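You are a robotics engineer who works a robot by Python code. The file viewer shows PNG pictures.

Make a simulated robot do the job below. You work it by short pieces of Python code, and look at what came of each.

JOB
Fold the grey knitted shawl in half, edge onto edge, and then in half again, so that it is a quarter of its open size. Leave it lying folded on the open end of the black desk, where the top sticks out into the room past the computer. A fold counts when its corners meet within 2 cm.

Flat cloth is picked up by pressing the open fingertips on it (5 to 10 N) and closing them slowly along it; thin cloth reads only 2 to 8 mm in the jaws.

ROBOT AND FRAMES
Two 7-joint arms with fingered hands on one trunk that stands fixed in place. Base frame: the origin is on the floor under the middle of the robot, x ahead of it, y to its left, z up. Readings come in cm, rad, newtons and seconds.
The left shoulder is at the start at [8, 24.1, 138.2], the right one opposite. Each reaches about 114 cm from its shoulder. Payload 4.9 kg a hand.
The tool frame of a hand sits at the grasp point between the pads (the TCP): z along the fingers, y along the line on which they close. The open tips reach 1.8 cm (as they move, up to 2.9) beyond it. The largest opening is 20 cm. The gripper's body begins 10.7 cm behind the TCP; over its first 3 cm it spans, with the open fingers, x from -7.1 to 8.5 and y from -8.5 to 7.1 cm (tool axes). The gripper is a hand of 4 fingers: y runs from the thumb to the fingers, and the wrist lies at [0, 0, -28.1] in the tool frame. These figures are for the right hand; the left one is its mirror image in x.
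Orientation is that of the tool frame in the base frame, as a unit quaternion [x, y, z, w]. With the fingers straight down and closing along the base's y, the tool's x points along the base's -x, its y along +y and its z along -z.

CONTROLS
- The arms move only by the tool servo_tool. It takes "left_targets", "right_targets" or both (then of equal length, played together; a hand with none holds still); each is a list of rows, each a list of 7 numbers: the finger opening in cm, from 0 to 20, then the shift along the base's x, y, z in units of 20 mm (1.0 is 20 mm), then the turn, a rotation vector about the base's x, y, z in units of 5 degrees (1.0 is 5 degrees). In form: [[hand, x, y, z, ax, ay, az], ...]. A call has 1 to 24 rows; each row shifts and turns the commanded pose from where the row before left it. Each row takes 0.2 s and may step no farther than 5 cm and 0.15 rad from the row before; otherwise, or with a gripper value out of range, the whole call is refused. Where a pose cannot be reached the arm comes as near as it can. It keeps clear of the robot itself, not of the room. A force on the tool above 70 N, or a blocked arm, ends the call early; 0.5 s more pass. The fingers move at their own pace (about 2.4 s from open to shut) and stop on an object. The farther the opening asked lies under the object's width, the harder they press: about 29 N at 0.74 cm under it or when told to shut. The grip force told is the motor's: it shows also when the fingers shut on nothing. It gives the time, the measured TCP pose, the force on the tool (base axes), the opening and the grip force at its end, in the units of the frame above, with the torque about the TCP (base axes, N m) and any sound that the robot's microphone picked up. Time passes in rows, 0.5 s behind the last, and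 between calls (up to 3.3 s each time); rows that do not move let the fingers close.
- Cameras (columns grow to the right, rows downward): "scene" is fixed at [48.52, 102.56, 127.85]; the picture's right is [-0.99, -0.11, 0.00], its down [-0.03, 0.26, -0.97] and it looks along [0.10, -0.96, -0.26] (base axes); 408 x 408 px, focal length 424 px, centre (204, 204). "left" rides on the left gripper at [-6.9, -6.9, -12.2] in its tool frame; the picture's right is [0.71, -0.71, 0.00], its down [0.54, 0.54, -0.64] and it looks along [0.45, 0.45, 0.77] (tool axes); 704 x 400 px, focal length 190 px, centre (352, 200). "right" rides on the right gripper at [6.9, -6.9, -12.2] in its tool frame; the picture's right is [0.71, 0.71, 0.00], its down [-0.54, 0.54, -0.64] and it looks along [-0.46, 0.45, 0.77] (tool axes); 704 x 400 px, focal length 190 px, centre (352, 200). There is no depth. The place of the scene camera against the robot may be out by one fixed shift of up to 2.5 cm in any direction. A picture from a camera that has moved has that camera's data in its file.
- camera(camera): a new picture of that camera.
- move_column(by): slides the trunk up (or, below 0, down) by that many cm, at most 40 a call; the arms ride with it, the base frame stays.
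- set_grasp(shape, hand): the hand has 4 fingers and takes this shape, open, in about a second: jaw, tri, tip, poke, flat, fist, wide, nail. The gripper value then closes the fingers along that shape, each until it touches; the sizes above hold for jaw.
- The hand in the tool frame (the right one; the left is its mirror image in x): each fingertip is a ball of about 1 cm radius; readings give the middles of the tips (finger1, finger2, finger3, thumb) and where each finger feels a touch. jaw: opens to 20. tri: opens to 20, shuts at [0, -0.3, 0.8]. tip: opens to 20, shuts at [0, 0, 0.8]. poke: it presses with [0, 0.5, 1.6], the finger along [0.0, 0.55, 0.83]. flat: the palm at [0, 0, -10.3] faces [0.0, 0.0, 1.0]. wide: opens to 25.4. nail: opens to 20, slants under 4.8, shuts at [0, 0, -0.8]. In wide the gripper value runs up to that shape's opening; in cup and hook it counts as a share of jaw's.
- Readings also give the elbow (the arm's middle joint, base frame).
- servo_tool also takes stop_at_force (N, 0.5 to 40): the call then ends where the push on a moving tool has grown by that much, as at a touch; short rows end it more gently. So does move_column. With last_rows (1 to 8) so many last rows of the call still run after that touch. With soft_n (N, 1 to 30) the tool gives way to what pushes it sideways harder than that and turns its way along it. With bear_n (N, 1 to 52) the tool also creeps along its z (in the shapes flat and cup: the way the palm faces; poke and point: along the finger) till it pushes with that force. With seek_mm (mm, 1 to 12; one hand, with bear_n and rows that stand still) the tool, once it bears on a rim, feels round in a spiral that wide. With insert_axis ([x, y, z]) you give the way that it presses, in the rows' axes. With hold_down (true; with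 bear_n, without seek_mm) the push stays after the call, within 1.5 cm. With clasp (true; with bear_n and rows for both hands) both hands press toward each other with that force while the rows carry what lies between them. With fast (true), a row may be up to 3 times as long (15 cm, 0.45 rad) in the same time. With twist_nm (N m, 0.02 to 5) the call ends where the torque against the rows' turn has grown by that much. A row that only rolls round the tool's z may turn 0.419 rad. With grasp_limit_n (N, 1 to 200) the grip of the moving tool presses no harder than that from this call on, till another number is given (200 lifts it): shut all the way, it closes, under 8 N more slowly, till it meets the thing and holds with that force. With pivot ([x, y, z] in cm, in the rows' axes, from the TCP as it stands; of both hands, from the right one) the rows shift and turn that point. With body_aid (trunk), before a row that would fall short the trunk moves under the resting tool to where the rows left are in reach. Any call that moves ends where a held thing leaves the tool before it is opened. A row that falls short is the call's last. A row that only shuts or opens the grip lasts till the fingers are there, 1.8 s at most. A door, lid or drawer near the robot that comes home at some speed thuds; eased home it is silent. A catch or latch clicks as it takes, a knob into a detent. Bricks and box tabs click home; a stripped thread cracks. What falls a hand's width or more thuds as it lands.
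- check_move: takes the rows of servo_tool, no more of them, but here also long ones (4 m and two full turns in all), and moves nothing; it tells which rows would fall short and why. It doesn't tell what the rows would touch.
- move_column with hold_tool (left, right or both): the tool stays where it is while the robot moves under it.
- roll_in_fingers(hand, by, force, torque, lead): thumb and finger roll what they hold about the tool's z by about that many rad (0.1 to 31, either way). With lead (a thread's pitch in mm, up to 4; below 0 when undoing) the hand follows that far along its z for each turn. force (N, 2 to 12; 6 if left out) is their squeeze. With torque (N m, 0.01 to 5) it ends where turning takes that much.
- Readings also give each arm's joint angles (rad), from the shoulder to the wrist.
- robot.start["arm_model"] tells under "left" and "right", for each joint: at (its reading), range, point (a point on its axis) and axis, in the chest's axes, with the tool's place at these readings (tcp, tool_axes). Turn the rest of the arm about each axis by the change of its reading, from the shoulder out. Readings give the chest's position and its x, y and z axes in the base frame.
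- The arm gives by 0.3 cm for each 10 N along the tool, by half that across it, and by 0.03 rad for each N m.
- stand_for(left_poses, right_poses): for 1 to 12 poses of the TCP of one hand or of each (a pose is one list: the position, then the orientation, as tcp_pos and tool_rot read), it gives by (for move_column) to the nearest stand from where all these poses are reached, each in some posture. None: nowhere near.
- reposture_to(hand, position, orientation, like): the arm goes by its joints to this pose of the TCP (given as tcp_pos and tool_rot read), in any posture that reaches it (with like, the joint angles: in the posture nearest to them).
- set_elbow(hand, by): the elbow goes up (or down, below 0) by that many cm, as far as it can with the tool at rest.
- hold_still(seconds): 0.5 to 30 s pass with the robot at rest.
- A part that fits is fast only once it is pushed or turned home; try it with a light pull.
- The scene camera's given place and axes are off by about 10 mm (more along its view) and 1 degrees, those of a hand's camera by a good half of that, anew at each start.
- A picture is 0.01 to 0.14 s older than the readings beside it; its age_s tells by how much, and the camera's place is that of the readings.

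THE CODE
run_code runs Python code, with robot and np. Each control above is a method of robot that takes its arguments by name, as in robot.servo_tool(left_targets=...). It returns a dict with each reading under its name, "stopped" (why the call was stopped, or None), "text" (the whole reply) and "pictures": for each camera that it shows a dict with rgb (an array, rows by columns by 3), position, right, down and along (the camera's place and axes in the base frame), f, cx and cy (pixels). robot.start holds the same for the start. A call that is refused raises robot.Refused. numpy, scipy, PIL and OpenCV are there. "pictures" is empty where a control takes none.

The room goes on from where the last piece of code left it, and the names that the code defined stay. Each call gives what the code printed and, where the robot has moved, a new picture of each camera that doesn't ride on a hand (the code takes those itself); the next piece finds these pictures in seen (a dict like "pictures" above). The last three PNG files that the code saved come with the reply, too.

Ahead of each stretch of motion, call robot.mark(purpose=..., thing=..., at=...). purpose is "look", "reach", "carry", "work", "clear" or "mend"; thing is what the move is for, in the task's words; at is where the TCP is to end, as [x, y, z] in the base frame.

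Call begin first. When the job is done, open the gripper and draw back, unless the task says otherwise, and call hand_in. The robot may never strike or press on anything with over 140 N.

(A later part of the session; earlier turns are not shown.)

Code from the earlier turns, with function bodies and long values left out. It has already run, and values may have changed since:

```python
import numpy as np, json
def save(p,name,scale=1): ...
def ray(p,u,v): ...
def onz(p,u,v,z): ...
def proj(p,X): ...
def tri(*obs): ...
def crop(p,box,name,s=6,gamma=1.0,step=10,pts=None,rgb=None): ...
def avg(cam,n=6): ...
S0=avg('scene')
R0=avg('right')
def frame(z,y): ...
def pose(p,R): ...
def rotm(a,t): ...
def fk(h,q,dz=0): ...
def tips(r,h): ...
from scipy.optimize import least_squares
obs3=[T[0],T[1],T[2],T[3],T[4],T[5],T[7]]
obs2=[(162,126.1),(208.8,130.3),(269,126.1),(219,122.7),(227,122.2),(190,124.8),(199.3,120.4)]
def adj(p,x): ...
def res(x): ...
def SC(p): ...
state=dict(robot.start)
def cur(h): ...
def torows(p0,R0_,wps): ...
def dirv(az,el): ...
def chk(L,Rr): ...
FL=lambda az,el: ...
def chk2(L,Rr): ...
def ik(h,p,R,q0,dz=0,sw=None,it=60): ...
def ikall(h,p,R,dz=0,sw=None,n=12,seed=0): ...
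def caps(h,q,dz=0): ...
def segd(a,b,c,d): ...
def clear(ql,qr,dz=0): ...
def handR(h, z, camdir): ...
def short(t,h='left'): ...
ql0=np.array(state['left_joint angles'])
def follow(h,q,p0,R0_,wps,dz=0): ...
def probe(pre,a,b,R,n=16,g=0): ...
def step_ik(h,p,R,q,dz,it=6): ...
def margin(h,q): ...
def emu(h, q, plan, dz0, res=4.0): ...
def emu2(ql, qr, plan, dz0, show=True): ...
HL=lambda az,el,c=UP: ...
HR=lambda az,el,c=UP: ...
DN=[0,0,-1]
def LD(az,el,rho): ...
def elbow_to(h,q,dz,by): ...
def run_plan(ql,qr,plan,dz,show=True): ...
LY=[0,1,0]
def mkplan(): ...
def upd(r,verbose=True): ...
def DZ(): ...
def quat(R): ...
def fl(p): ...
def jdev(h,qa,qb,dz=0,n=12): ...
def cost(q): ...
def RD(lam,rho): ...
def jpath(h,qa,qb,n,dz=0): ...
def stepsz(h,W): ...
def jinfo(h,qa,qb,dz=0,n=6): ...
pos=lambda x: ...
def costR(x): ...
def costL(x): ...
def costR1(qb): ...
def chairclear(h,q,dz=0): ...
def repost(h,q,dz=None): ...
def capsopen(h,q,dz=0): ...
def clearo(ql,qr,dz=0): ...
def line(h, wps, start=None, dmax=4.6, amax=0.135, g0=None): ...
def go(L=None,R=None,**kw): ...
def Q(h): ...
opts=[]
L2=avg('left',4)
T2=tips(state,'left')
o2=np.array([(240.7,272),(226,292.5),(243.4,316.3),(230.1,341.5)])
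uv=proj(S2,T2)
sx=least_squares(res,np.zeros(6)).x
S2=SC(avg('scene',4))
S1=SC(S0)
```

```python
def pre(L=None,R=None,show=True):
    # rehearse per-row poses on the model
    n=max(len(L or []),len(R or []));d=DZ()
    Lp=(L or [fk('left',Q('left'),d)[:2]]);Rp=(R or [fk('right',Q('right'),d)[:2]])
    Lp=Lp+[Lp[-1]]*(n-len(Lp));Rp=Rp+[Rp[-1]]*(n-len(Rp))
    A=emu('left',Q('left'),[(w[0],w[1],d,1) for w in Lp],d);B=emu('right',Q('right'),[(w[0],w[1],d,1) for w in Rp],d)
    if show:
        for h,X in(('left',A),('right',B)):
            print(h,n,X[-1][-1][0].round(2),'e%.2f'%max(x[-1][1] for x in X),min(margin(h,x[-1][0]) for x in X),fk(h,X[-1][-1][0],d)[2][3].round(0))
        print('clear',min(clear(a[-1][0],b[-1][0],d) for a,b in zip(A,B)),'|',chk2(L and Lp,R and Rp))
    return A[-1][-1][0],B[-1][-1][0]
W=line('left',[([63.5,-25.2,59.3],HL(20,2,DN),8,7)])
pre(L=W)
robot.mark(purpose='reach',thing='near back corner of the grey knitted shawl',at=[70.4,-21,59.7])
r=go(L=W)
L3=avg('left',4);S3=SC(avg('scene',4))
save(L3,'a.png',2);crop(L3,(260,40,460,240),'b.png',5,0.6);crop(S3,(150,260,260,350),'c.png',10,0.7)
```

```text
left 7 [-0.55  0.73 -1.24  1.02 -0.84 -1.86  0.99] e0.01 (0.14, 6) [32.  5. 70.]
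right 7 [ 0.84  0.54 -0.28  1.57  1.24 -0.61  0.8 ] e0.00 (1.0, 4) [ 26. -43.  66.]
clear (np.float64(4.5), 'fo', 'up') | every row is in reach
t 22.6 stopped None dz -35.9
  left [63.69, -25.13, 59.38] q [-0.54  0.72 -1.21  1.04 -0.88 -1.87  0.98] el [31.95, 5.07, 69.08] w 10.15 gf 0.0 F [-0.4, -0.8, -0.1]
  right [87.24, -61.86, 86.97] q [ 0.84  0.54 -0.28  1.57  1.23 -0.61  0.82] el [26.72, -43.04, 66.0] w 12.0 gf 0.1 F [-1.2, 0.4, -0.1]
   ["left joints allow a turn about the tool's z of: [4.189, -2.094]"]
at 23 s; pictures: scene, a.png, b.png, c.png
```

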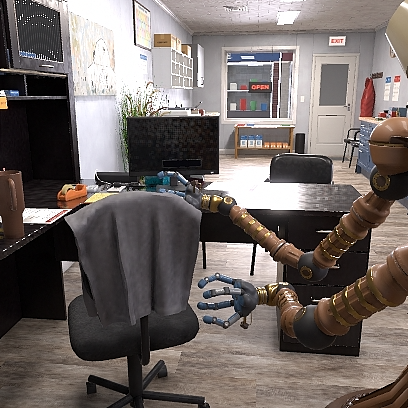

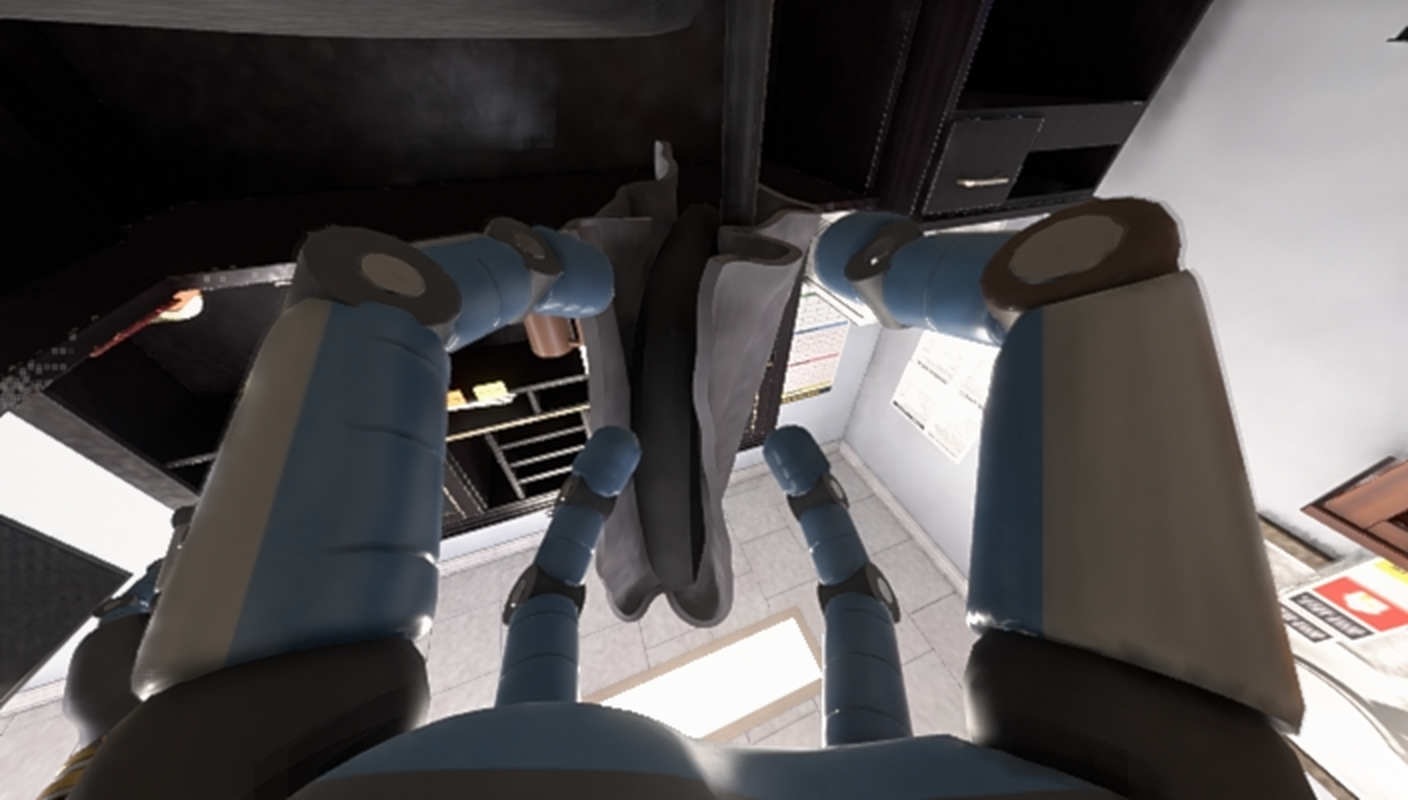

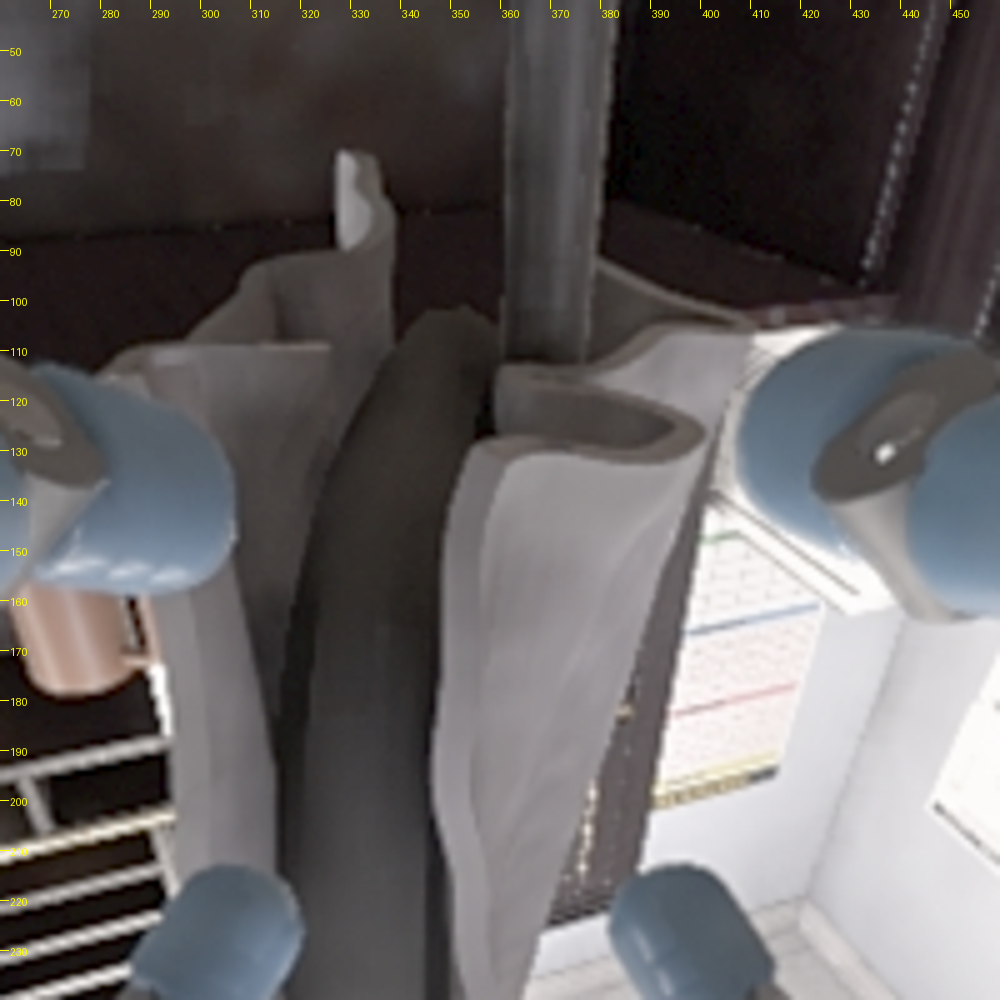

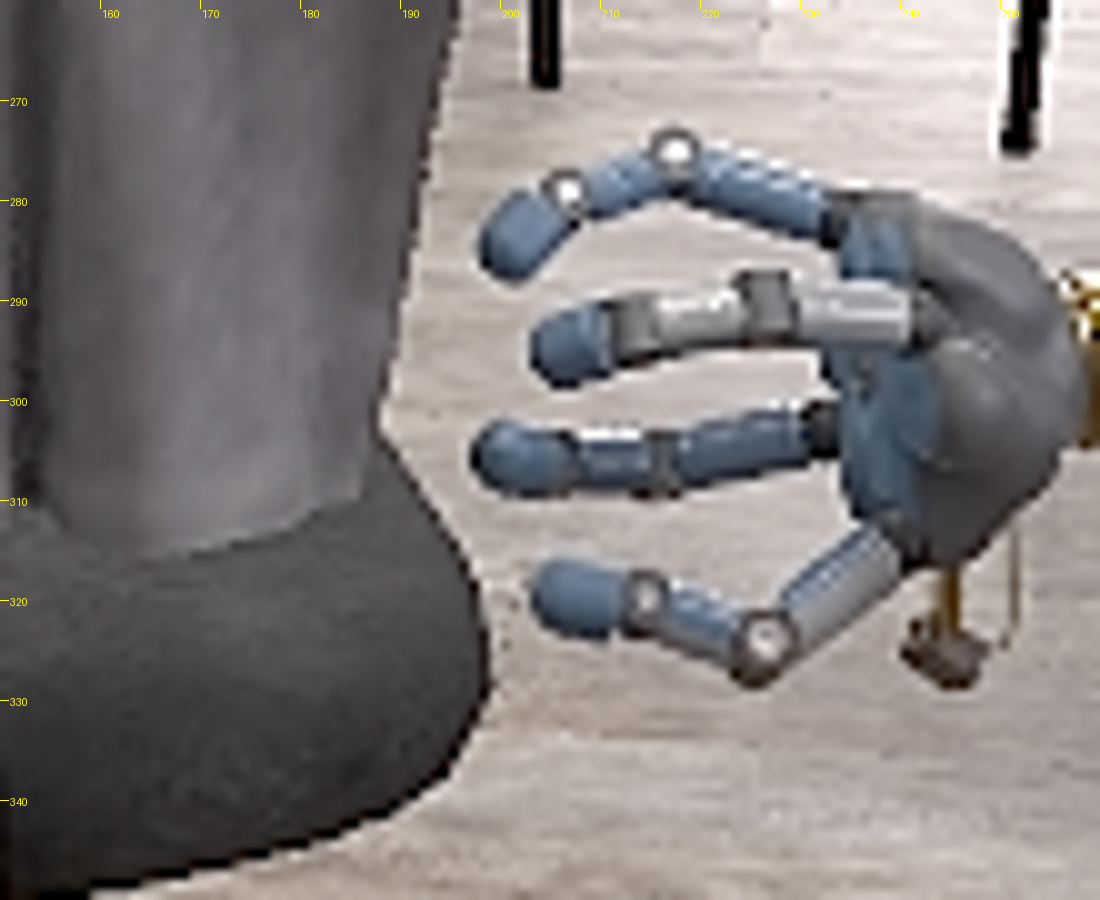

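```python
print('D',tri((S2,186,309.5),(L2,345,95.5),(L3,356,129.5)),tri((L2,345,95.5),(L3,356,129.5)))
def match(pa,A,pb,B):
    B=np.array(B,float);BB=np.vstack([np.linspace(B[i],B[i+1],12) for i in range(len(B)-1)])
    for a in A:
        e=[]
        for b in BB:
            d1=ray(pa,*a);d2=ray(pb,*b);n=np.cross(d1,d2);e.append(abs((pa['position']-pb['position'])@n)/np.linalg.norm(n))
        b=BB[int(np.argmin(e))];print(a,b.round(1),tri((pa,*a),(pb,*b)))
match(L3,[(365,129.5),(375,130.5),(385,131.5),(395,129.5)],S2,[(186,309.5),(180,312),(175,314),(170,315.3),(165,316),(160,315.5)])
match(L3,[(353,145),(352,165),(350,190),(351,210)],S2,[(186,309.5),(187.8,300),(189.8,290),(191.5,280),(195.8,260)])
for u,v in [(350,102),(338,108),(328,125),(321,150),(318,180)]:
    d=ray(L3,u,v);d/=np.linalg.norm(d);print((u,v),[(L3['position']+t*d).round(1).tolist() for t in (22,26,30,36)])
```

```text
D (array([ 70.4, -22.1,  57. ]), [0.25, 0.04, 0.23]) (array([ 70.5, -22. ,  56.9]), [0.1, 0.1])
(365, 129.5) [181.6 311.3] (array([ 71.5, -20.5,  57.4]), [0.01, 0.01])
(375, 130.5) [179.5 312.2] (array([ 72. , -19.1,  57.8]), [0.0, 0.0])
(385, 131.5) [177.3 313.1] (array([ 72.4, -17.5,  58.4]), [0.01, 0.01])
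(395, 129.5) [171.4 314.9] (array([ 73.8, -15.2,  58.9]), [0.01, 0.01])
(353, 145) [186.7 306. ] (array([ 70.2, -22.5,  58.3]), [0.04, 0.04])
(352, 165) [187.8 300. ] (array([ 69.8, -22.7,  60.4]), [0.01, 0.01])
(350, 190) [189.6 290.9] (array([ 69.2, -23.2,  63.5]), [0.04, 0.04])
(351, 210) [191.  282.7] (array([ 68.7, -23.2,  66.4]), [0.05, 0.05])
(350, 102) [[72.6, -21.9, 54.7], [76.2, -20.6, 55.8], [79.9, -19.3, 56.8], [85.3, -17.3, 58.3]]
(338, 108) [[72.9, -23.1, 55.3], [76.5, -22.0, 56.4], [80.2, -20.9, 57.5], [85.7, -19.3, 59.2]]
(328, 125) [[72.7, -24.4, 56.8], [76.3, -23.5, 58.2], [80.0, -22.7, 59.6], [85.4, -21.4, 61.7]]
(321, 150) [[71.9, -25.6, 59.1], [75.4, -24.9, 60.9], [78.9, -24.3, 62.7], [84.1, -23.3, 65.5]]
(318, 180) [[70.3, -26.6, 61.9], [73.6, -26.1, 64.2], [76.8, -25.7, 66.5], [81.6, -25.0, 70.0]]
at 23 s; pictures: none, as the robot has not moved
```

```python
Rg=HL(23,7,DN)
W=line('left',[([67.4,-24.9,59.0],Rg,5,4),([70.3,-21.0,59.4],Rg,4.4,4)])
pre(L=W)
r=go(L=W,stop_at_force=5);print(r['text'])
L4=avg('left',4);S4=SC(avg('scene',4))
crop(L4,(260,90,460,290),'b.png',5,0.6);crop(S4,(150,260,260,350),'c.png',10,0.7)
```

```text
left 8 [-0.51  0.75 -1.22  0.88 -0.9  -1.79  1.05] e0.04 (0.16, 6) [34.  5. 71.]
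right 8 [ 0.84  0.54 -0.28  1.57  1.23 -0.61  0.82] e0.00 (0.99, 4) [ 27. -43.  66.]
clear (np.float64(5.5), 'fo', 'up') | every row is in reach
t 27.0 stopped None dz -35.9
  left [70.24, -21.07, 59.42] q [-0.48  0.74 -1.22  0.92 -0.92 -1.79  1.02] el [33.86, 6.11, 69.99] w 4.45 gf 0.0 F [0.3, -0.2, 0.5]
  right [87.25, -61.86, 86.95] q [ 0.84  0.54 -0.28  1.57  1.23 -0.61  0.81] el [26.72, -43.04, 66.0] w 12.0 gf 0.1 F [-0.1, -0.1, 0.4]
   ["left joints allow a turn about the tool's z of: [4.538, -1.92]"]
t: 27.0
left_tcp_pos: [70.24, -21.07, 59.42]
left_tool_rot: [0.554, 0.367, 0.734, 0.142]
left_ft_force: [0.3, -0.2, 0.5]
left_wrist_torque: [-0.01, -0.04, 0.0]
left_gripper_width: 4.45
left_finger_force: 0.0
left_shape: jaw
left_fingertips: [[-3.15, -0.03, 0.77], [0.0, 3.18, 0.75], [3.22, 0.12, 0.79], [0.04, -3.24, 0.84]]
left_joint angles: [-0.485, 0.738, -1.218, 0.922, -0.925, -1.791, 1.025]
left_elbow: [33.86, 6.11, 69.99]
right_tcp_pos: [87.25, -61.86, 86.95]
right_tool_rot: [0.647, -0.034, 0.76, -0.055]
right_ft_force: [-0.1, -0.1, 0.4]
right_wrist_torque: [0.0, 0.02, 0.02]
right_gripper_width: 12.0
right_finger_force: 0.1
right_shape: jaw
right_fingertips: [[6.98, -0.06, 0.81], [0.03, 7.06, 0.78], [-6.97, 0.05, 0.71], [-0.03, -6.97, 0.82]]
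right_joint angles: [0.838, 0.543, -0.278, 1.571, 1.23, -0.614, 0.813]
right_elbow: [26.72, -43.04, 66.0]
left joints allow a turn about the tool's z of: [4.538, -1.92]
trunk travel left (down, up): [-4.0, 80.0]
chest position: [0.44, -0.19, 102.19]
chest axes: [[1.0, 0.0, -0.004], [0.0, 1.0, 0.0029], [0.004, -0.0029, 1.0]]
at 27 s; pictures: scene, b.png, c.png
```

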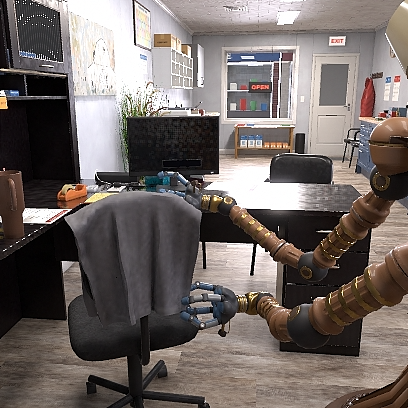

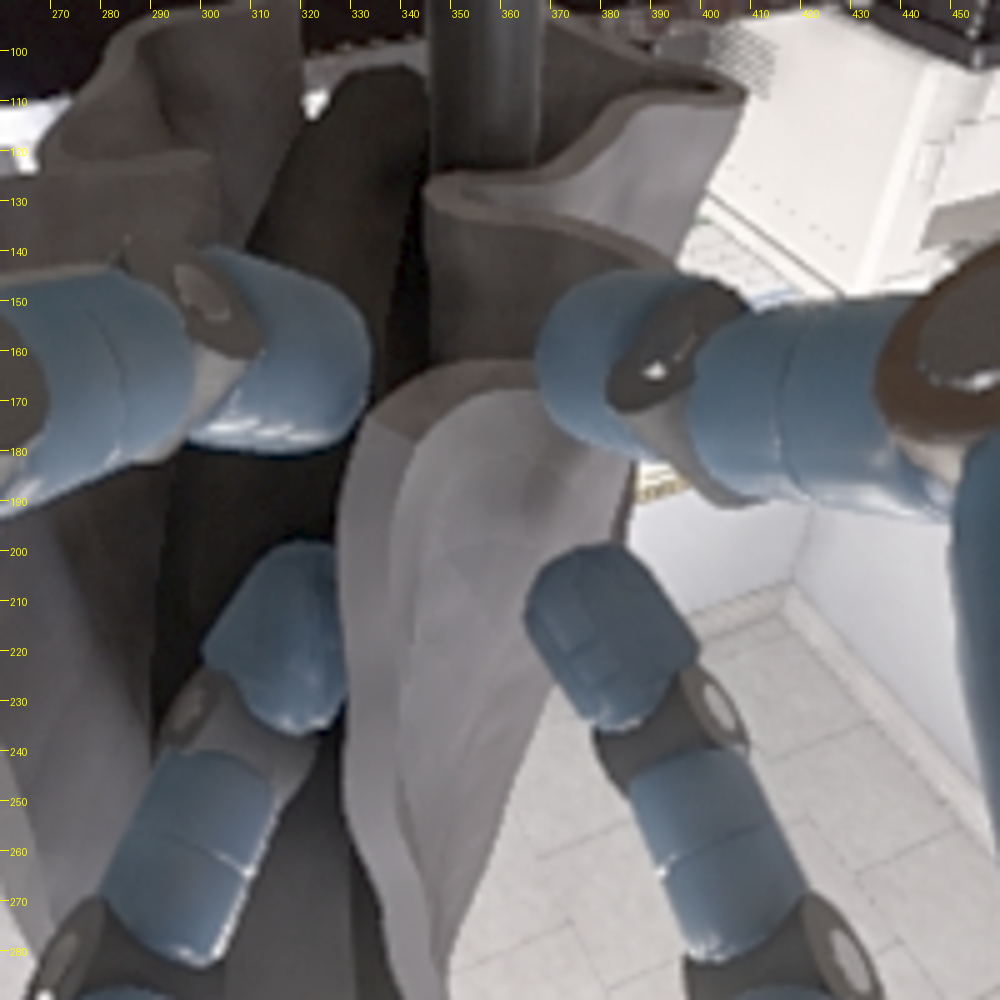

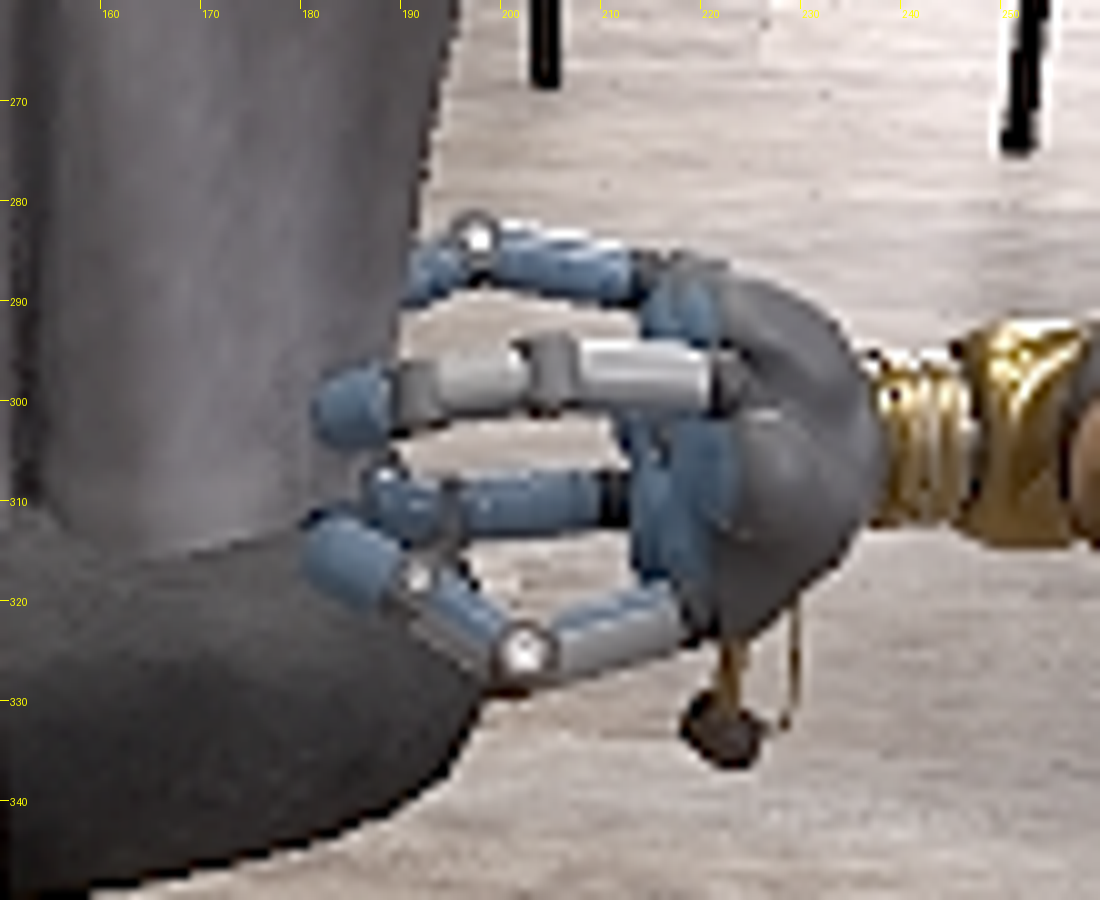

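```python
p,R=cur('left');p=p+[0.3,0.3,0.3]
W=line('left',[(p,R,2.5,2),(p,R,0,5)])
r=go(L=W,grasp_limit_n=15);print(r['text'])
L5=avg('left',4);S5=SC(avg('scene',4))
crop(L5,(260,90,460,290),'b.png',5,0.6);crop(S5,(150,260,260,350),'c.png',10,0.7)
```

```text
t 29.2 stopped None dz -35.9
  left [70.45, -20.73, 59.69] q [-0.47  0.74 -1.22  0.93 -0.93 -1.79  1.02] el [34.02, 6.41, 70.24] w 2.17 gf 11.1 F [-0.8, 0.9, -0.5]
  right [87.25, -61.87, 86.94] q [ 0.84  0.54 -0.28  1.57  1.23 -0.61  0.81] el [26.72, -43.04, 66.0] w 12.0 gf 0.1 F [-0.4, -0.3, 0.3]
   ["left joints allow a turn about the tool's z of: [4.538, -1.92]"]
t: 29.2
left_tcp_pos: [70.45, -20.73, 59.69]
left_tool_rot: [0.554, 0.367, 0.734, 0.142]
left_ft_force: [-0.8, 0.9, -0.5]
left_mean force: [-0.03, 0.24, 0.39]
left_wrist_torque: [0.0, 0.0, 0.01]
left_gripper_width: 2.17
left_finger_force: 11.1
left_shape: jaw
left_fingertips: [[-1.25, 0.14, 0.4], [-0.23, 1.31, 0.39], [1.27, -0.25, 0.31], [0.07, -1.57, 0.53]]
left_joint angles: [-0.473, 0.738, -1.22, 0.932, -0.929, -1.787, 1.019]
left_elbow: [34.02, 6.41, 70.24]
right_tcp_pos: [87.25, -61.87, 86.94]
right_tool_rot: [0.647, -0.034, 0.76, -0.055]
right_ft_force: [-0.4, -0.3, 0.3]
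right_mean force: [0.06, 0.21, -0.02]
right_wrist_torque: [0.01, 0.03, 0.0]
right_gripper_width: 12.0
right_finger_force: 0.1
right_shape: jaw
right_fingertips: [[6.98, -0.06, 0.81], [0.03, 7.06, 0.78], [-6.97, 0.05, 0.71], [-0.03, -6.97, 0.82]]
right_joint angles: [0.838, 0.543, -0.278, 1.571, 1.23, -0.614, 0.813]
right_elbow: [26.72, -43.04, 66.0]
left joints allow a turn about the tool's z of: [4.538, -1.92]
trunk travel left (down, up): [-4.0, 80.0]
chest position: [0.44, -0.19, 102.19]
chest axes: [[1.0, 0.0, -0.004], [0.0, 1.0, 0.003], [0.004, -0.003, 1.0]]
at 29 s; pictures: scene, b.png, c.png
```

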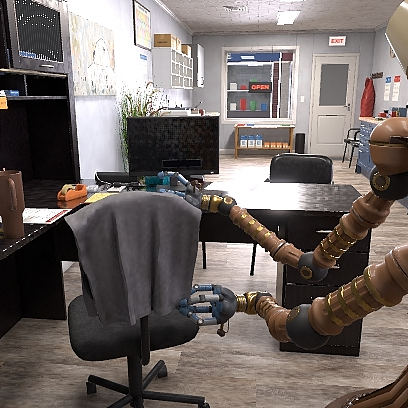

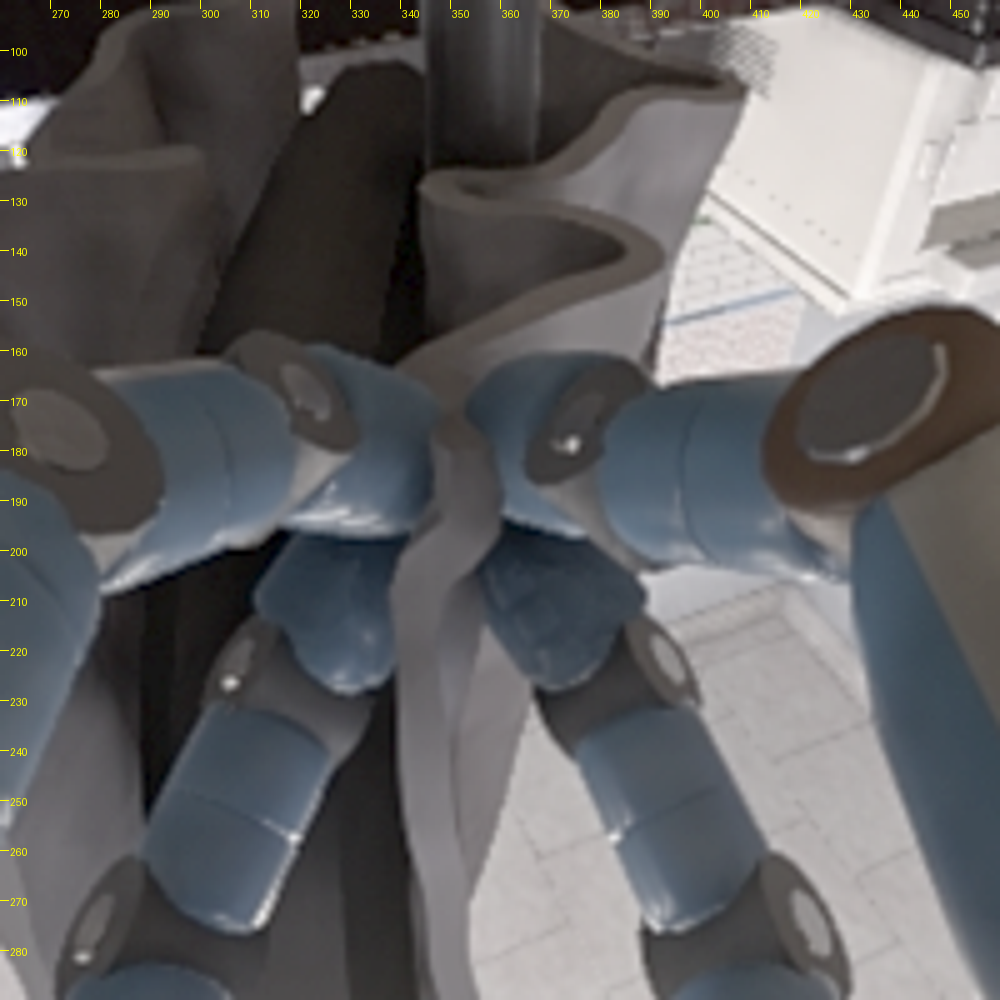

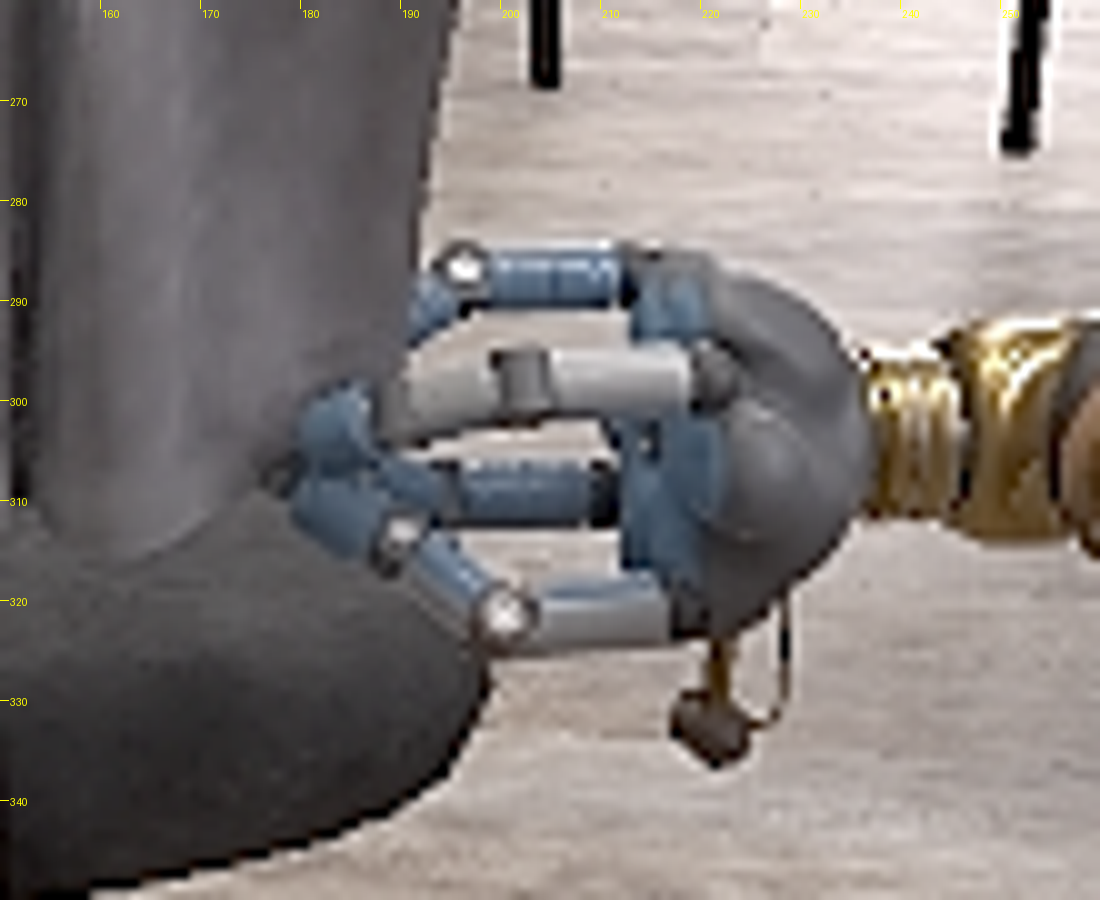

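```python
def HLc(az,el): return HL(az,el,dirv(az,el-90))
W=line('left',[([68.5,-14,64],HLc(12,0),0,4),([68,-7,76],HLc(-5,-22),0,6),([70,-7,90],HLc(-18,-48),0,7)])
pre(L=W)
robot.mark(purpose='carry',thing='grey knitted shawl',at=[70,-7,90])
r=go(L=W)
L6=avg('left',2);S6=SC(avg('scene',3))
save(L6,'b.png',2);crop(S6,(40,120,280,360),'c.png',5,0.7)
```

```text
left 17 [ 0.14  1.   -0.82  2.05  0.48 -1.98 -0.05] e0.90 (0.03, 6) [47. 27. 80.]
right 17 [ 0.84  0.54 -0.28  1.57  1.23 -0.61  0.81] e0.00 (0.99, 4) [ 27. -43.  66.]
clear (np.float64(12.7), 'fo', 'up') | every row is in reach
t 33.2 stopped None dz -36.0
  left [69.83, -6.9, 90.17] q [ 0.16  1.02 -0.85  2.08  0.5  -2.   -0.01] el [47.55, 27.28, 80.99] w 1.82 gf 15.3 F [0.6, -0.3, -0.7]
  right [87.26, -61.86, 86.93] q [ 0.84  0.54 -0.28  1.57  1.23 -0.62  0.82] el [26.39, -42.98, 66.14] w 12.0 gf 0.2 F [0.2, -0.2, 0.1]
   ["left joints allow a turn about the tool's z of: [3.665, -2.967]"]
at 33 s; pictures: scene, b.png, c.png
```

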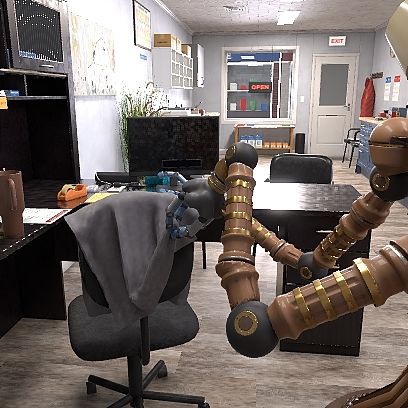

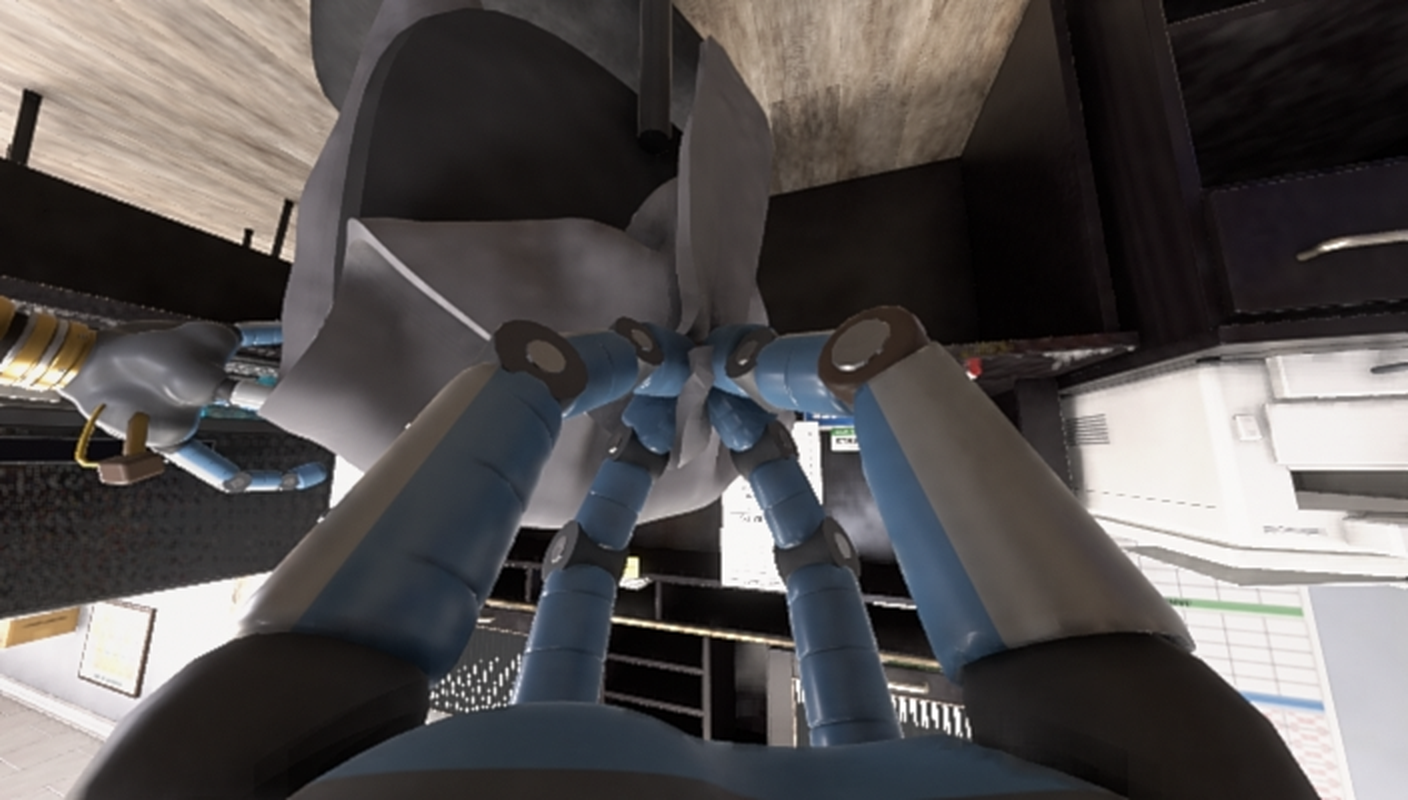

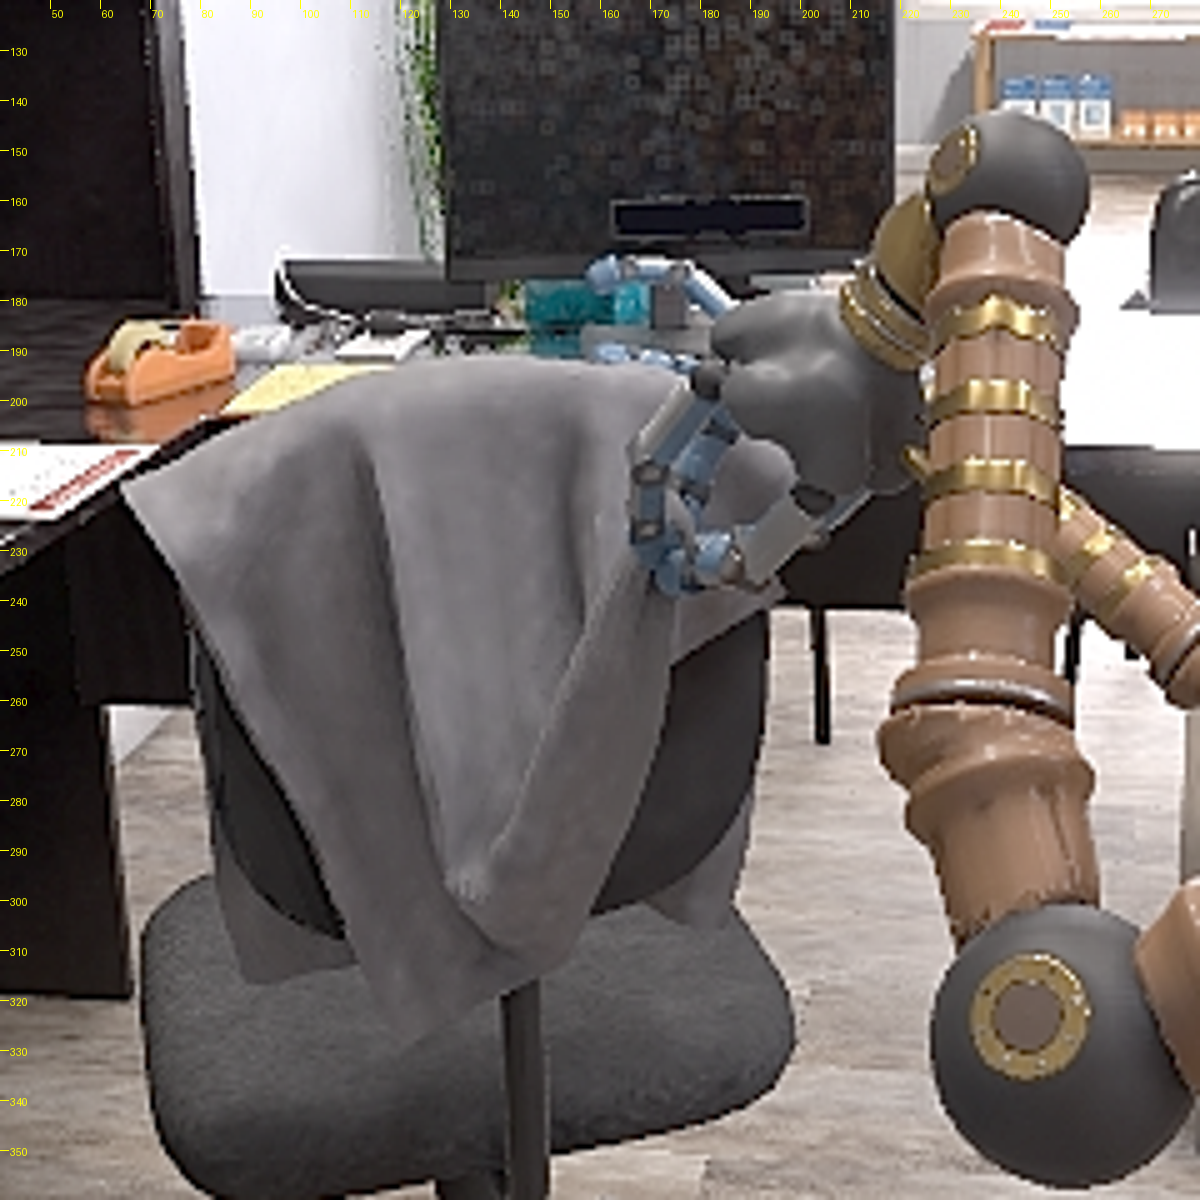

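```python
robot.mark(purpose='carry',thing='grey knitted shawl',at=[70,-7,130])
r=upd(robot.move_column(by=40))
L7=avg('left',2);S7=SC(avg('scene',3));R7=avg('right',2)
save(L7,'b.png',2);crop(S7,(40,70,300,340),'c.png',4,0.7)
```

```text
t 38.8 stopped None dz 4.0
  left [69.85, -6.98, 130.05] q [ 0.16  1.02 -0.85  2.08  0.5  -2.   -0.01] el [47.48, 27.35, 120.98] w 1.82 gf 15.5 F [0.2, -0.4, -1.5]
  right [87.25, -62.0, 126.88] q [ 0.84  0.54 -0.28  1.58  1.23 -0.62  0.81] el [26.63, -42.73, 105.75] w 12.0 gf 0.1 F [0.8, 0.0, 1.4]
at 39 s; pictures: scene, b.png, c.png
```

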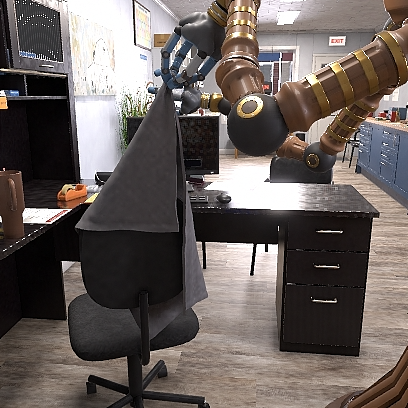

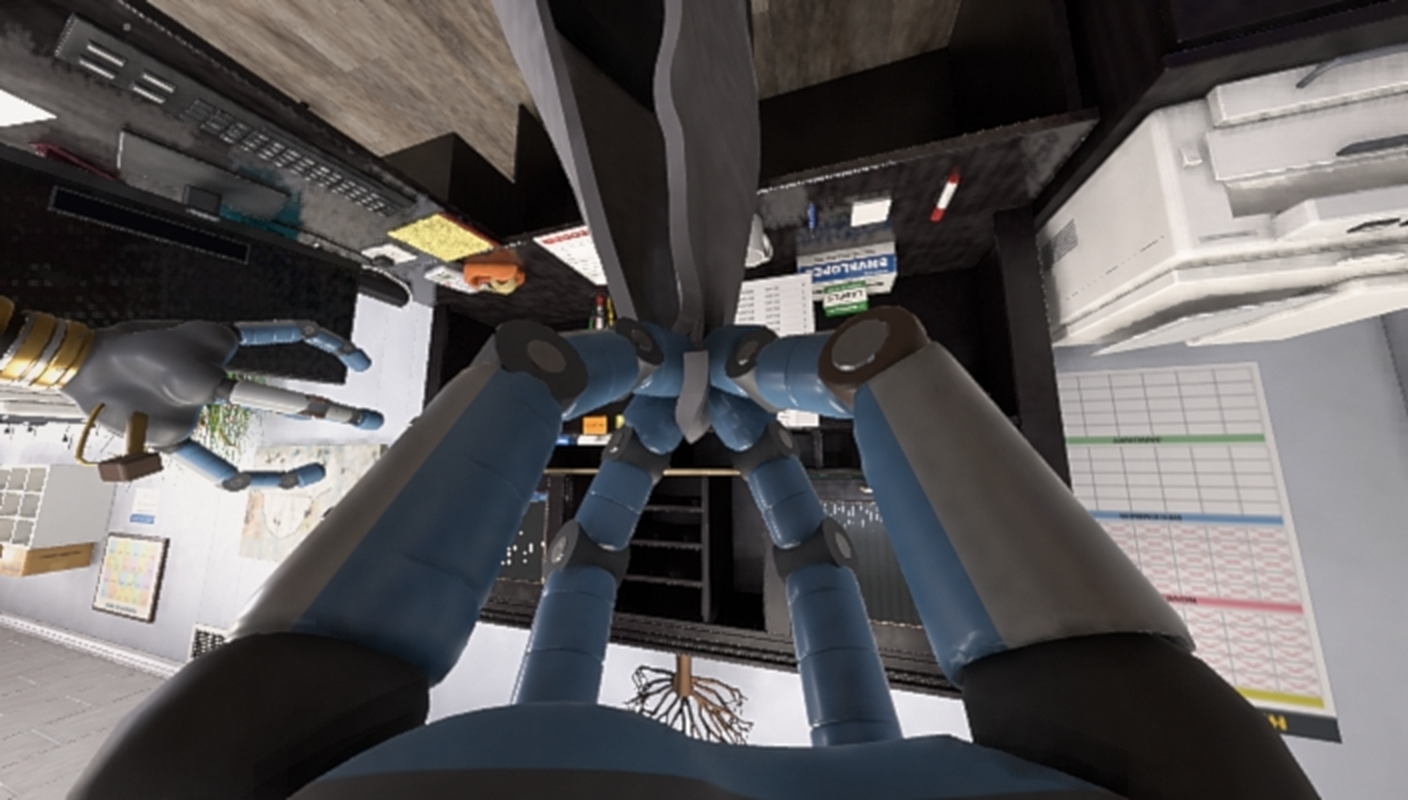

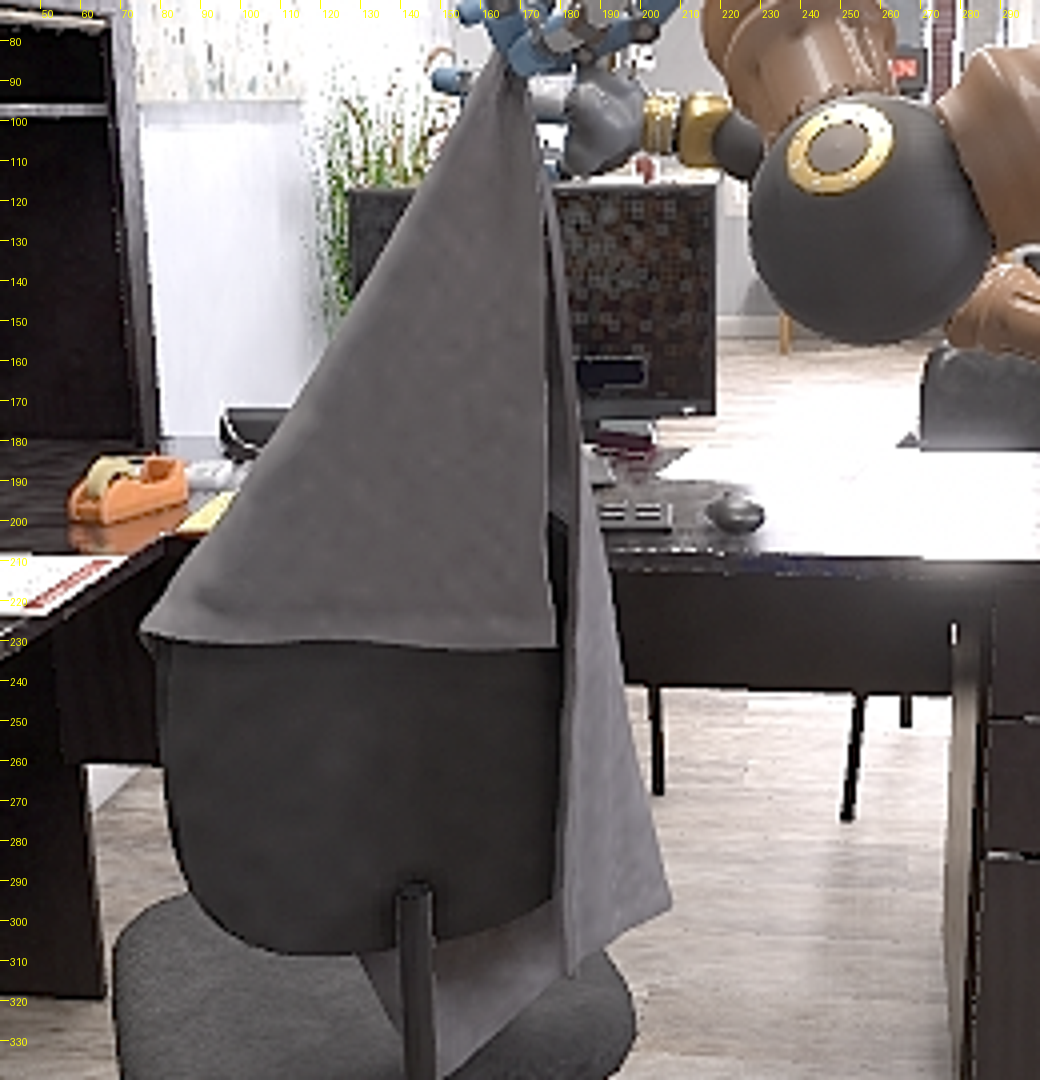

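```python
def ony(p,u,v,y):
    d=ray(p,u,v);return p['position']+d*(y-p['position'][1])/d[1]
print([ony(S7,178.5,232,y).round(1) for y in(-6,-8,-10)],ony(S7,75,228,-10).round(1),[ony(S7,183,313,y).round(1) for y in(-20,-26)],ony(S7,208,297,-32).round(1))
match(L7,[(336,100),(331,50),(334,10)],S7,[(171,90),(176,120),(176.5,160),(177,200),(178.5,232)])
match(L7,[(300,110),(280,60),(255,10)],S7,[(171,90),(177,120),(182,160),(184,200),(184,240),(183,313)])
for via,vR in [([62,-50,112],HR(10,-15,LY)),([60,-50,105],HR(25,-10,LY))]:
  for e in (-25,-35):
    W=line('right',[(via,vR,9),([55,-28,100],HR(22,e+5,LY),8),([58,-11,97],HR(10,e,LY),7),([69,-8,92],HR(5,e,LY),7)])
    if len(W)>24: W=line('right',[(via,vR,9,7),([55,-28,100],HR(22,e+5,LY),8,6),([58,-11,97],HR(10,e,LY),7,5),([69,-8,92],HR(5,e,LY),7,4)])
    pre(R=W)
for sw in(-1.8,-1.4,-1.0):
    print([(q.round(2).tolist(),fk('right',q,4)[2][3].round(0).tolist(),np.round(jinfo('right',Q('right'),q,4),1).tolist()) for q in ikall('right',[58,-11,97],HR(10,-30,LY),4,sw,12) if q[5]<0])
```

```text
[array([69.1, -6. , 89.6]), array([69.5, -8. , 88.9]), array([ 69.9, -10. ,  88.3])] [100.7 -10.   88.5] [array([ 71. , -20. ,  57.1]), array([ 72.1, -26. ,  53.7])] [ 64.2 -32.   57.1]
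(336, 100) [175.1 114.5] (array([ 69.7,  -8.5, 121.2]), [0.07, 0.07])
(331, 50) [176.2 134.5] (array([ 69.7,  -9. , 115.9]), [0.08, 0.08])
(334, 10) [176.4 149.1] (array([ 69.6,  -8.7, 112. ]), [0.05, 0.05])
(300, 110) [175.9 114.5] (array([ 70.3, -12.6, 121. ]), [0.07, 0.07])
(280, 60) [178.8 134.5] (array([ 69.9, -14.9, 115.3]), [0.1, 0.1])
(255, 10) [182. 160.] (array([ 69.9, -18.8, 107.5]), [0.08, 0.08])
left 21 [ 0.16  1.02 -0.85  2.08  0.5  -2.   -0.01] e0.00 (0.01, 6) [ 47.  28. 121.]
right 21 [ 1.34 -0.73 -1.05  1.98  0.19 -0.65 -0.09] e0.00 (0.21, 4) [  5.   4. 107.]
clear (np.float64(22.7), 'cam', 'palm') | every row is in reach
left 21 [ 0.16  1.02 -0.85  2.08  0.5  -2.   -0.01] e0.00 (0.01, 6) [ 47.  28. 121.]
right 21 [ 1.27 -0.52 -1.22  2.02 -0.17 -0.88  0.44] e0.00 (0.15, 4) [  6.  -3. 103.]
clear (np.float64(19.7), 'cam', 'fo') | every row is in reach
left 22 [ 0.16  1.02 -0.85  2.08  0.5  -2.   -0.01] e0.00 (0.01, 6) [ 47.  28. 121.]
right 22 [ 1.35 -0.74 -1.05  1.98  0.2  -0.65 -0.12] e0.00 (0.21, 4) [  5.   5. 108.]
clear (np.float64(22.7), 'cam', 'palm') | every row is in reach
left 22 [ 0.16  1.02 -0.85  2.08  0.5  -2.   -0.01] e0.00 (0.01, 6) [ 47.  28. 121.]
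right 22 [ 1.28 -0.53 -1.22  2.02 -0.16 -0.88  0.42] e0.00 (0.15, 4) [  6.  -2. 103.]
clear (np.float64(19.7), 'cam', 'fo') | every row is in reach
[]
[]
[]
at 42 s; pictures: scene
```

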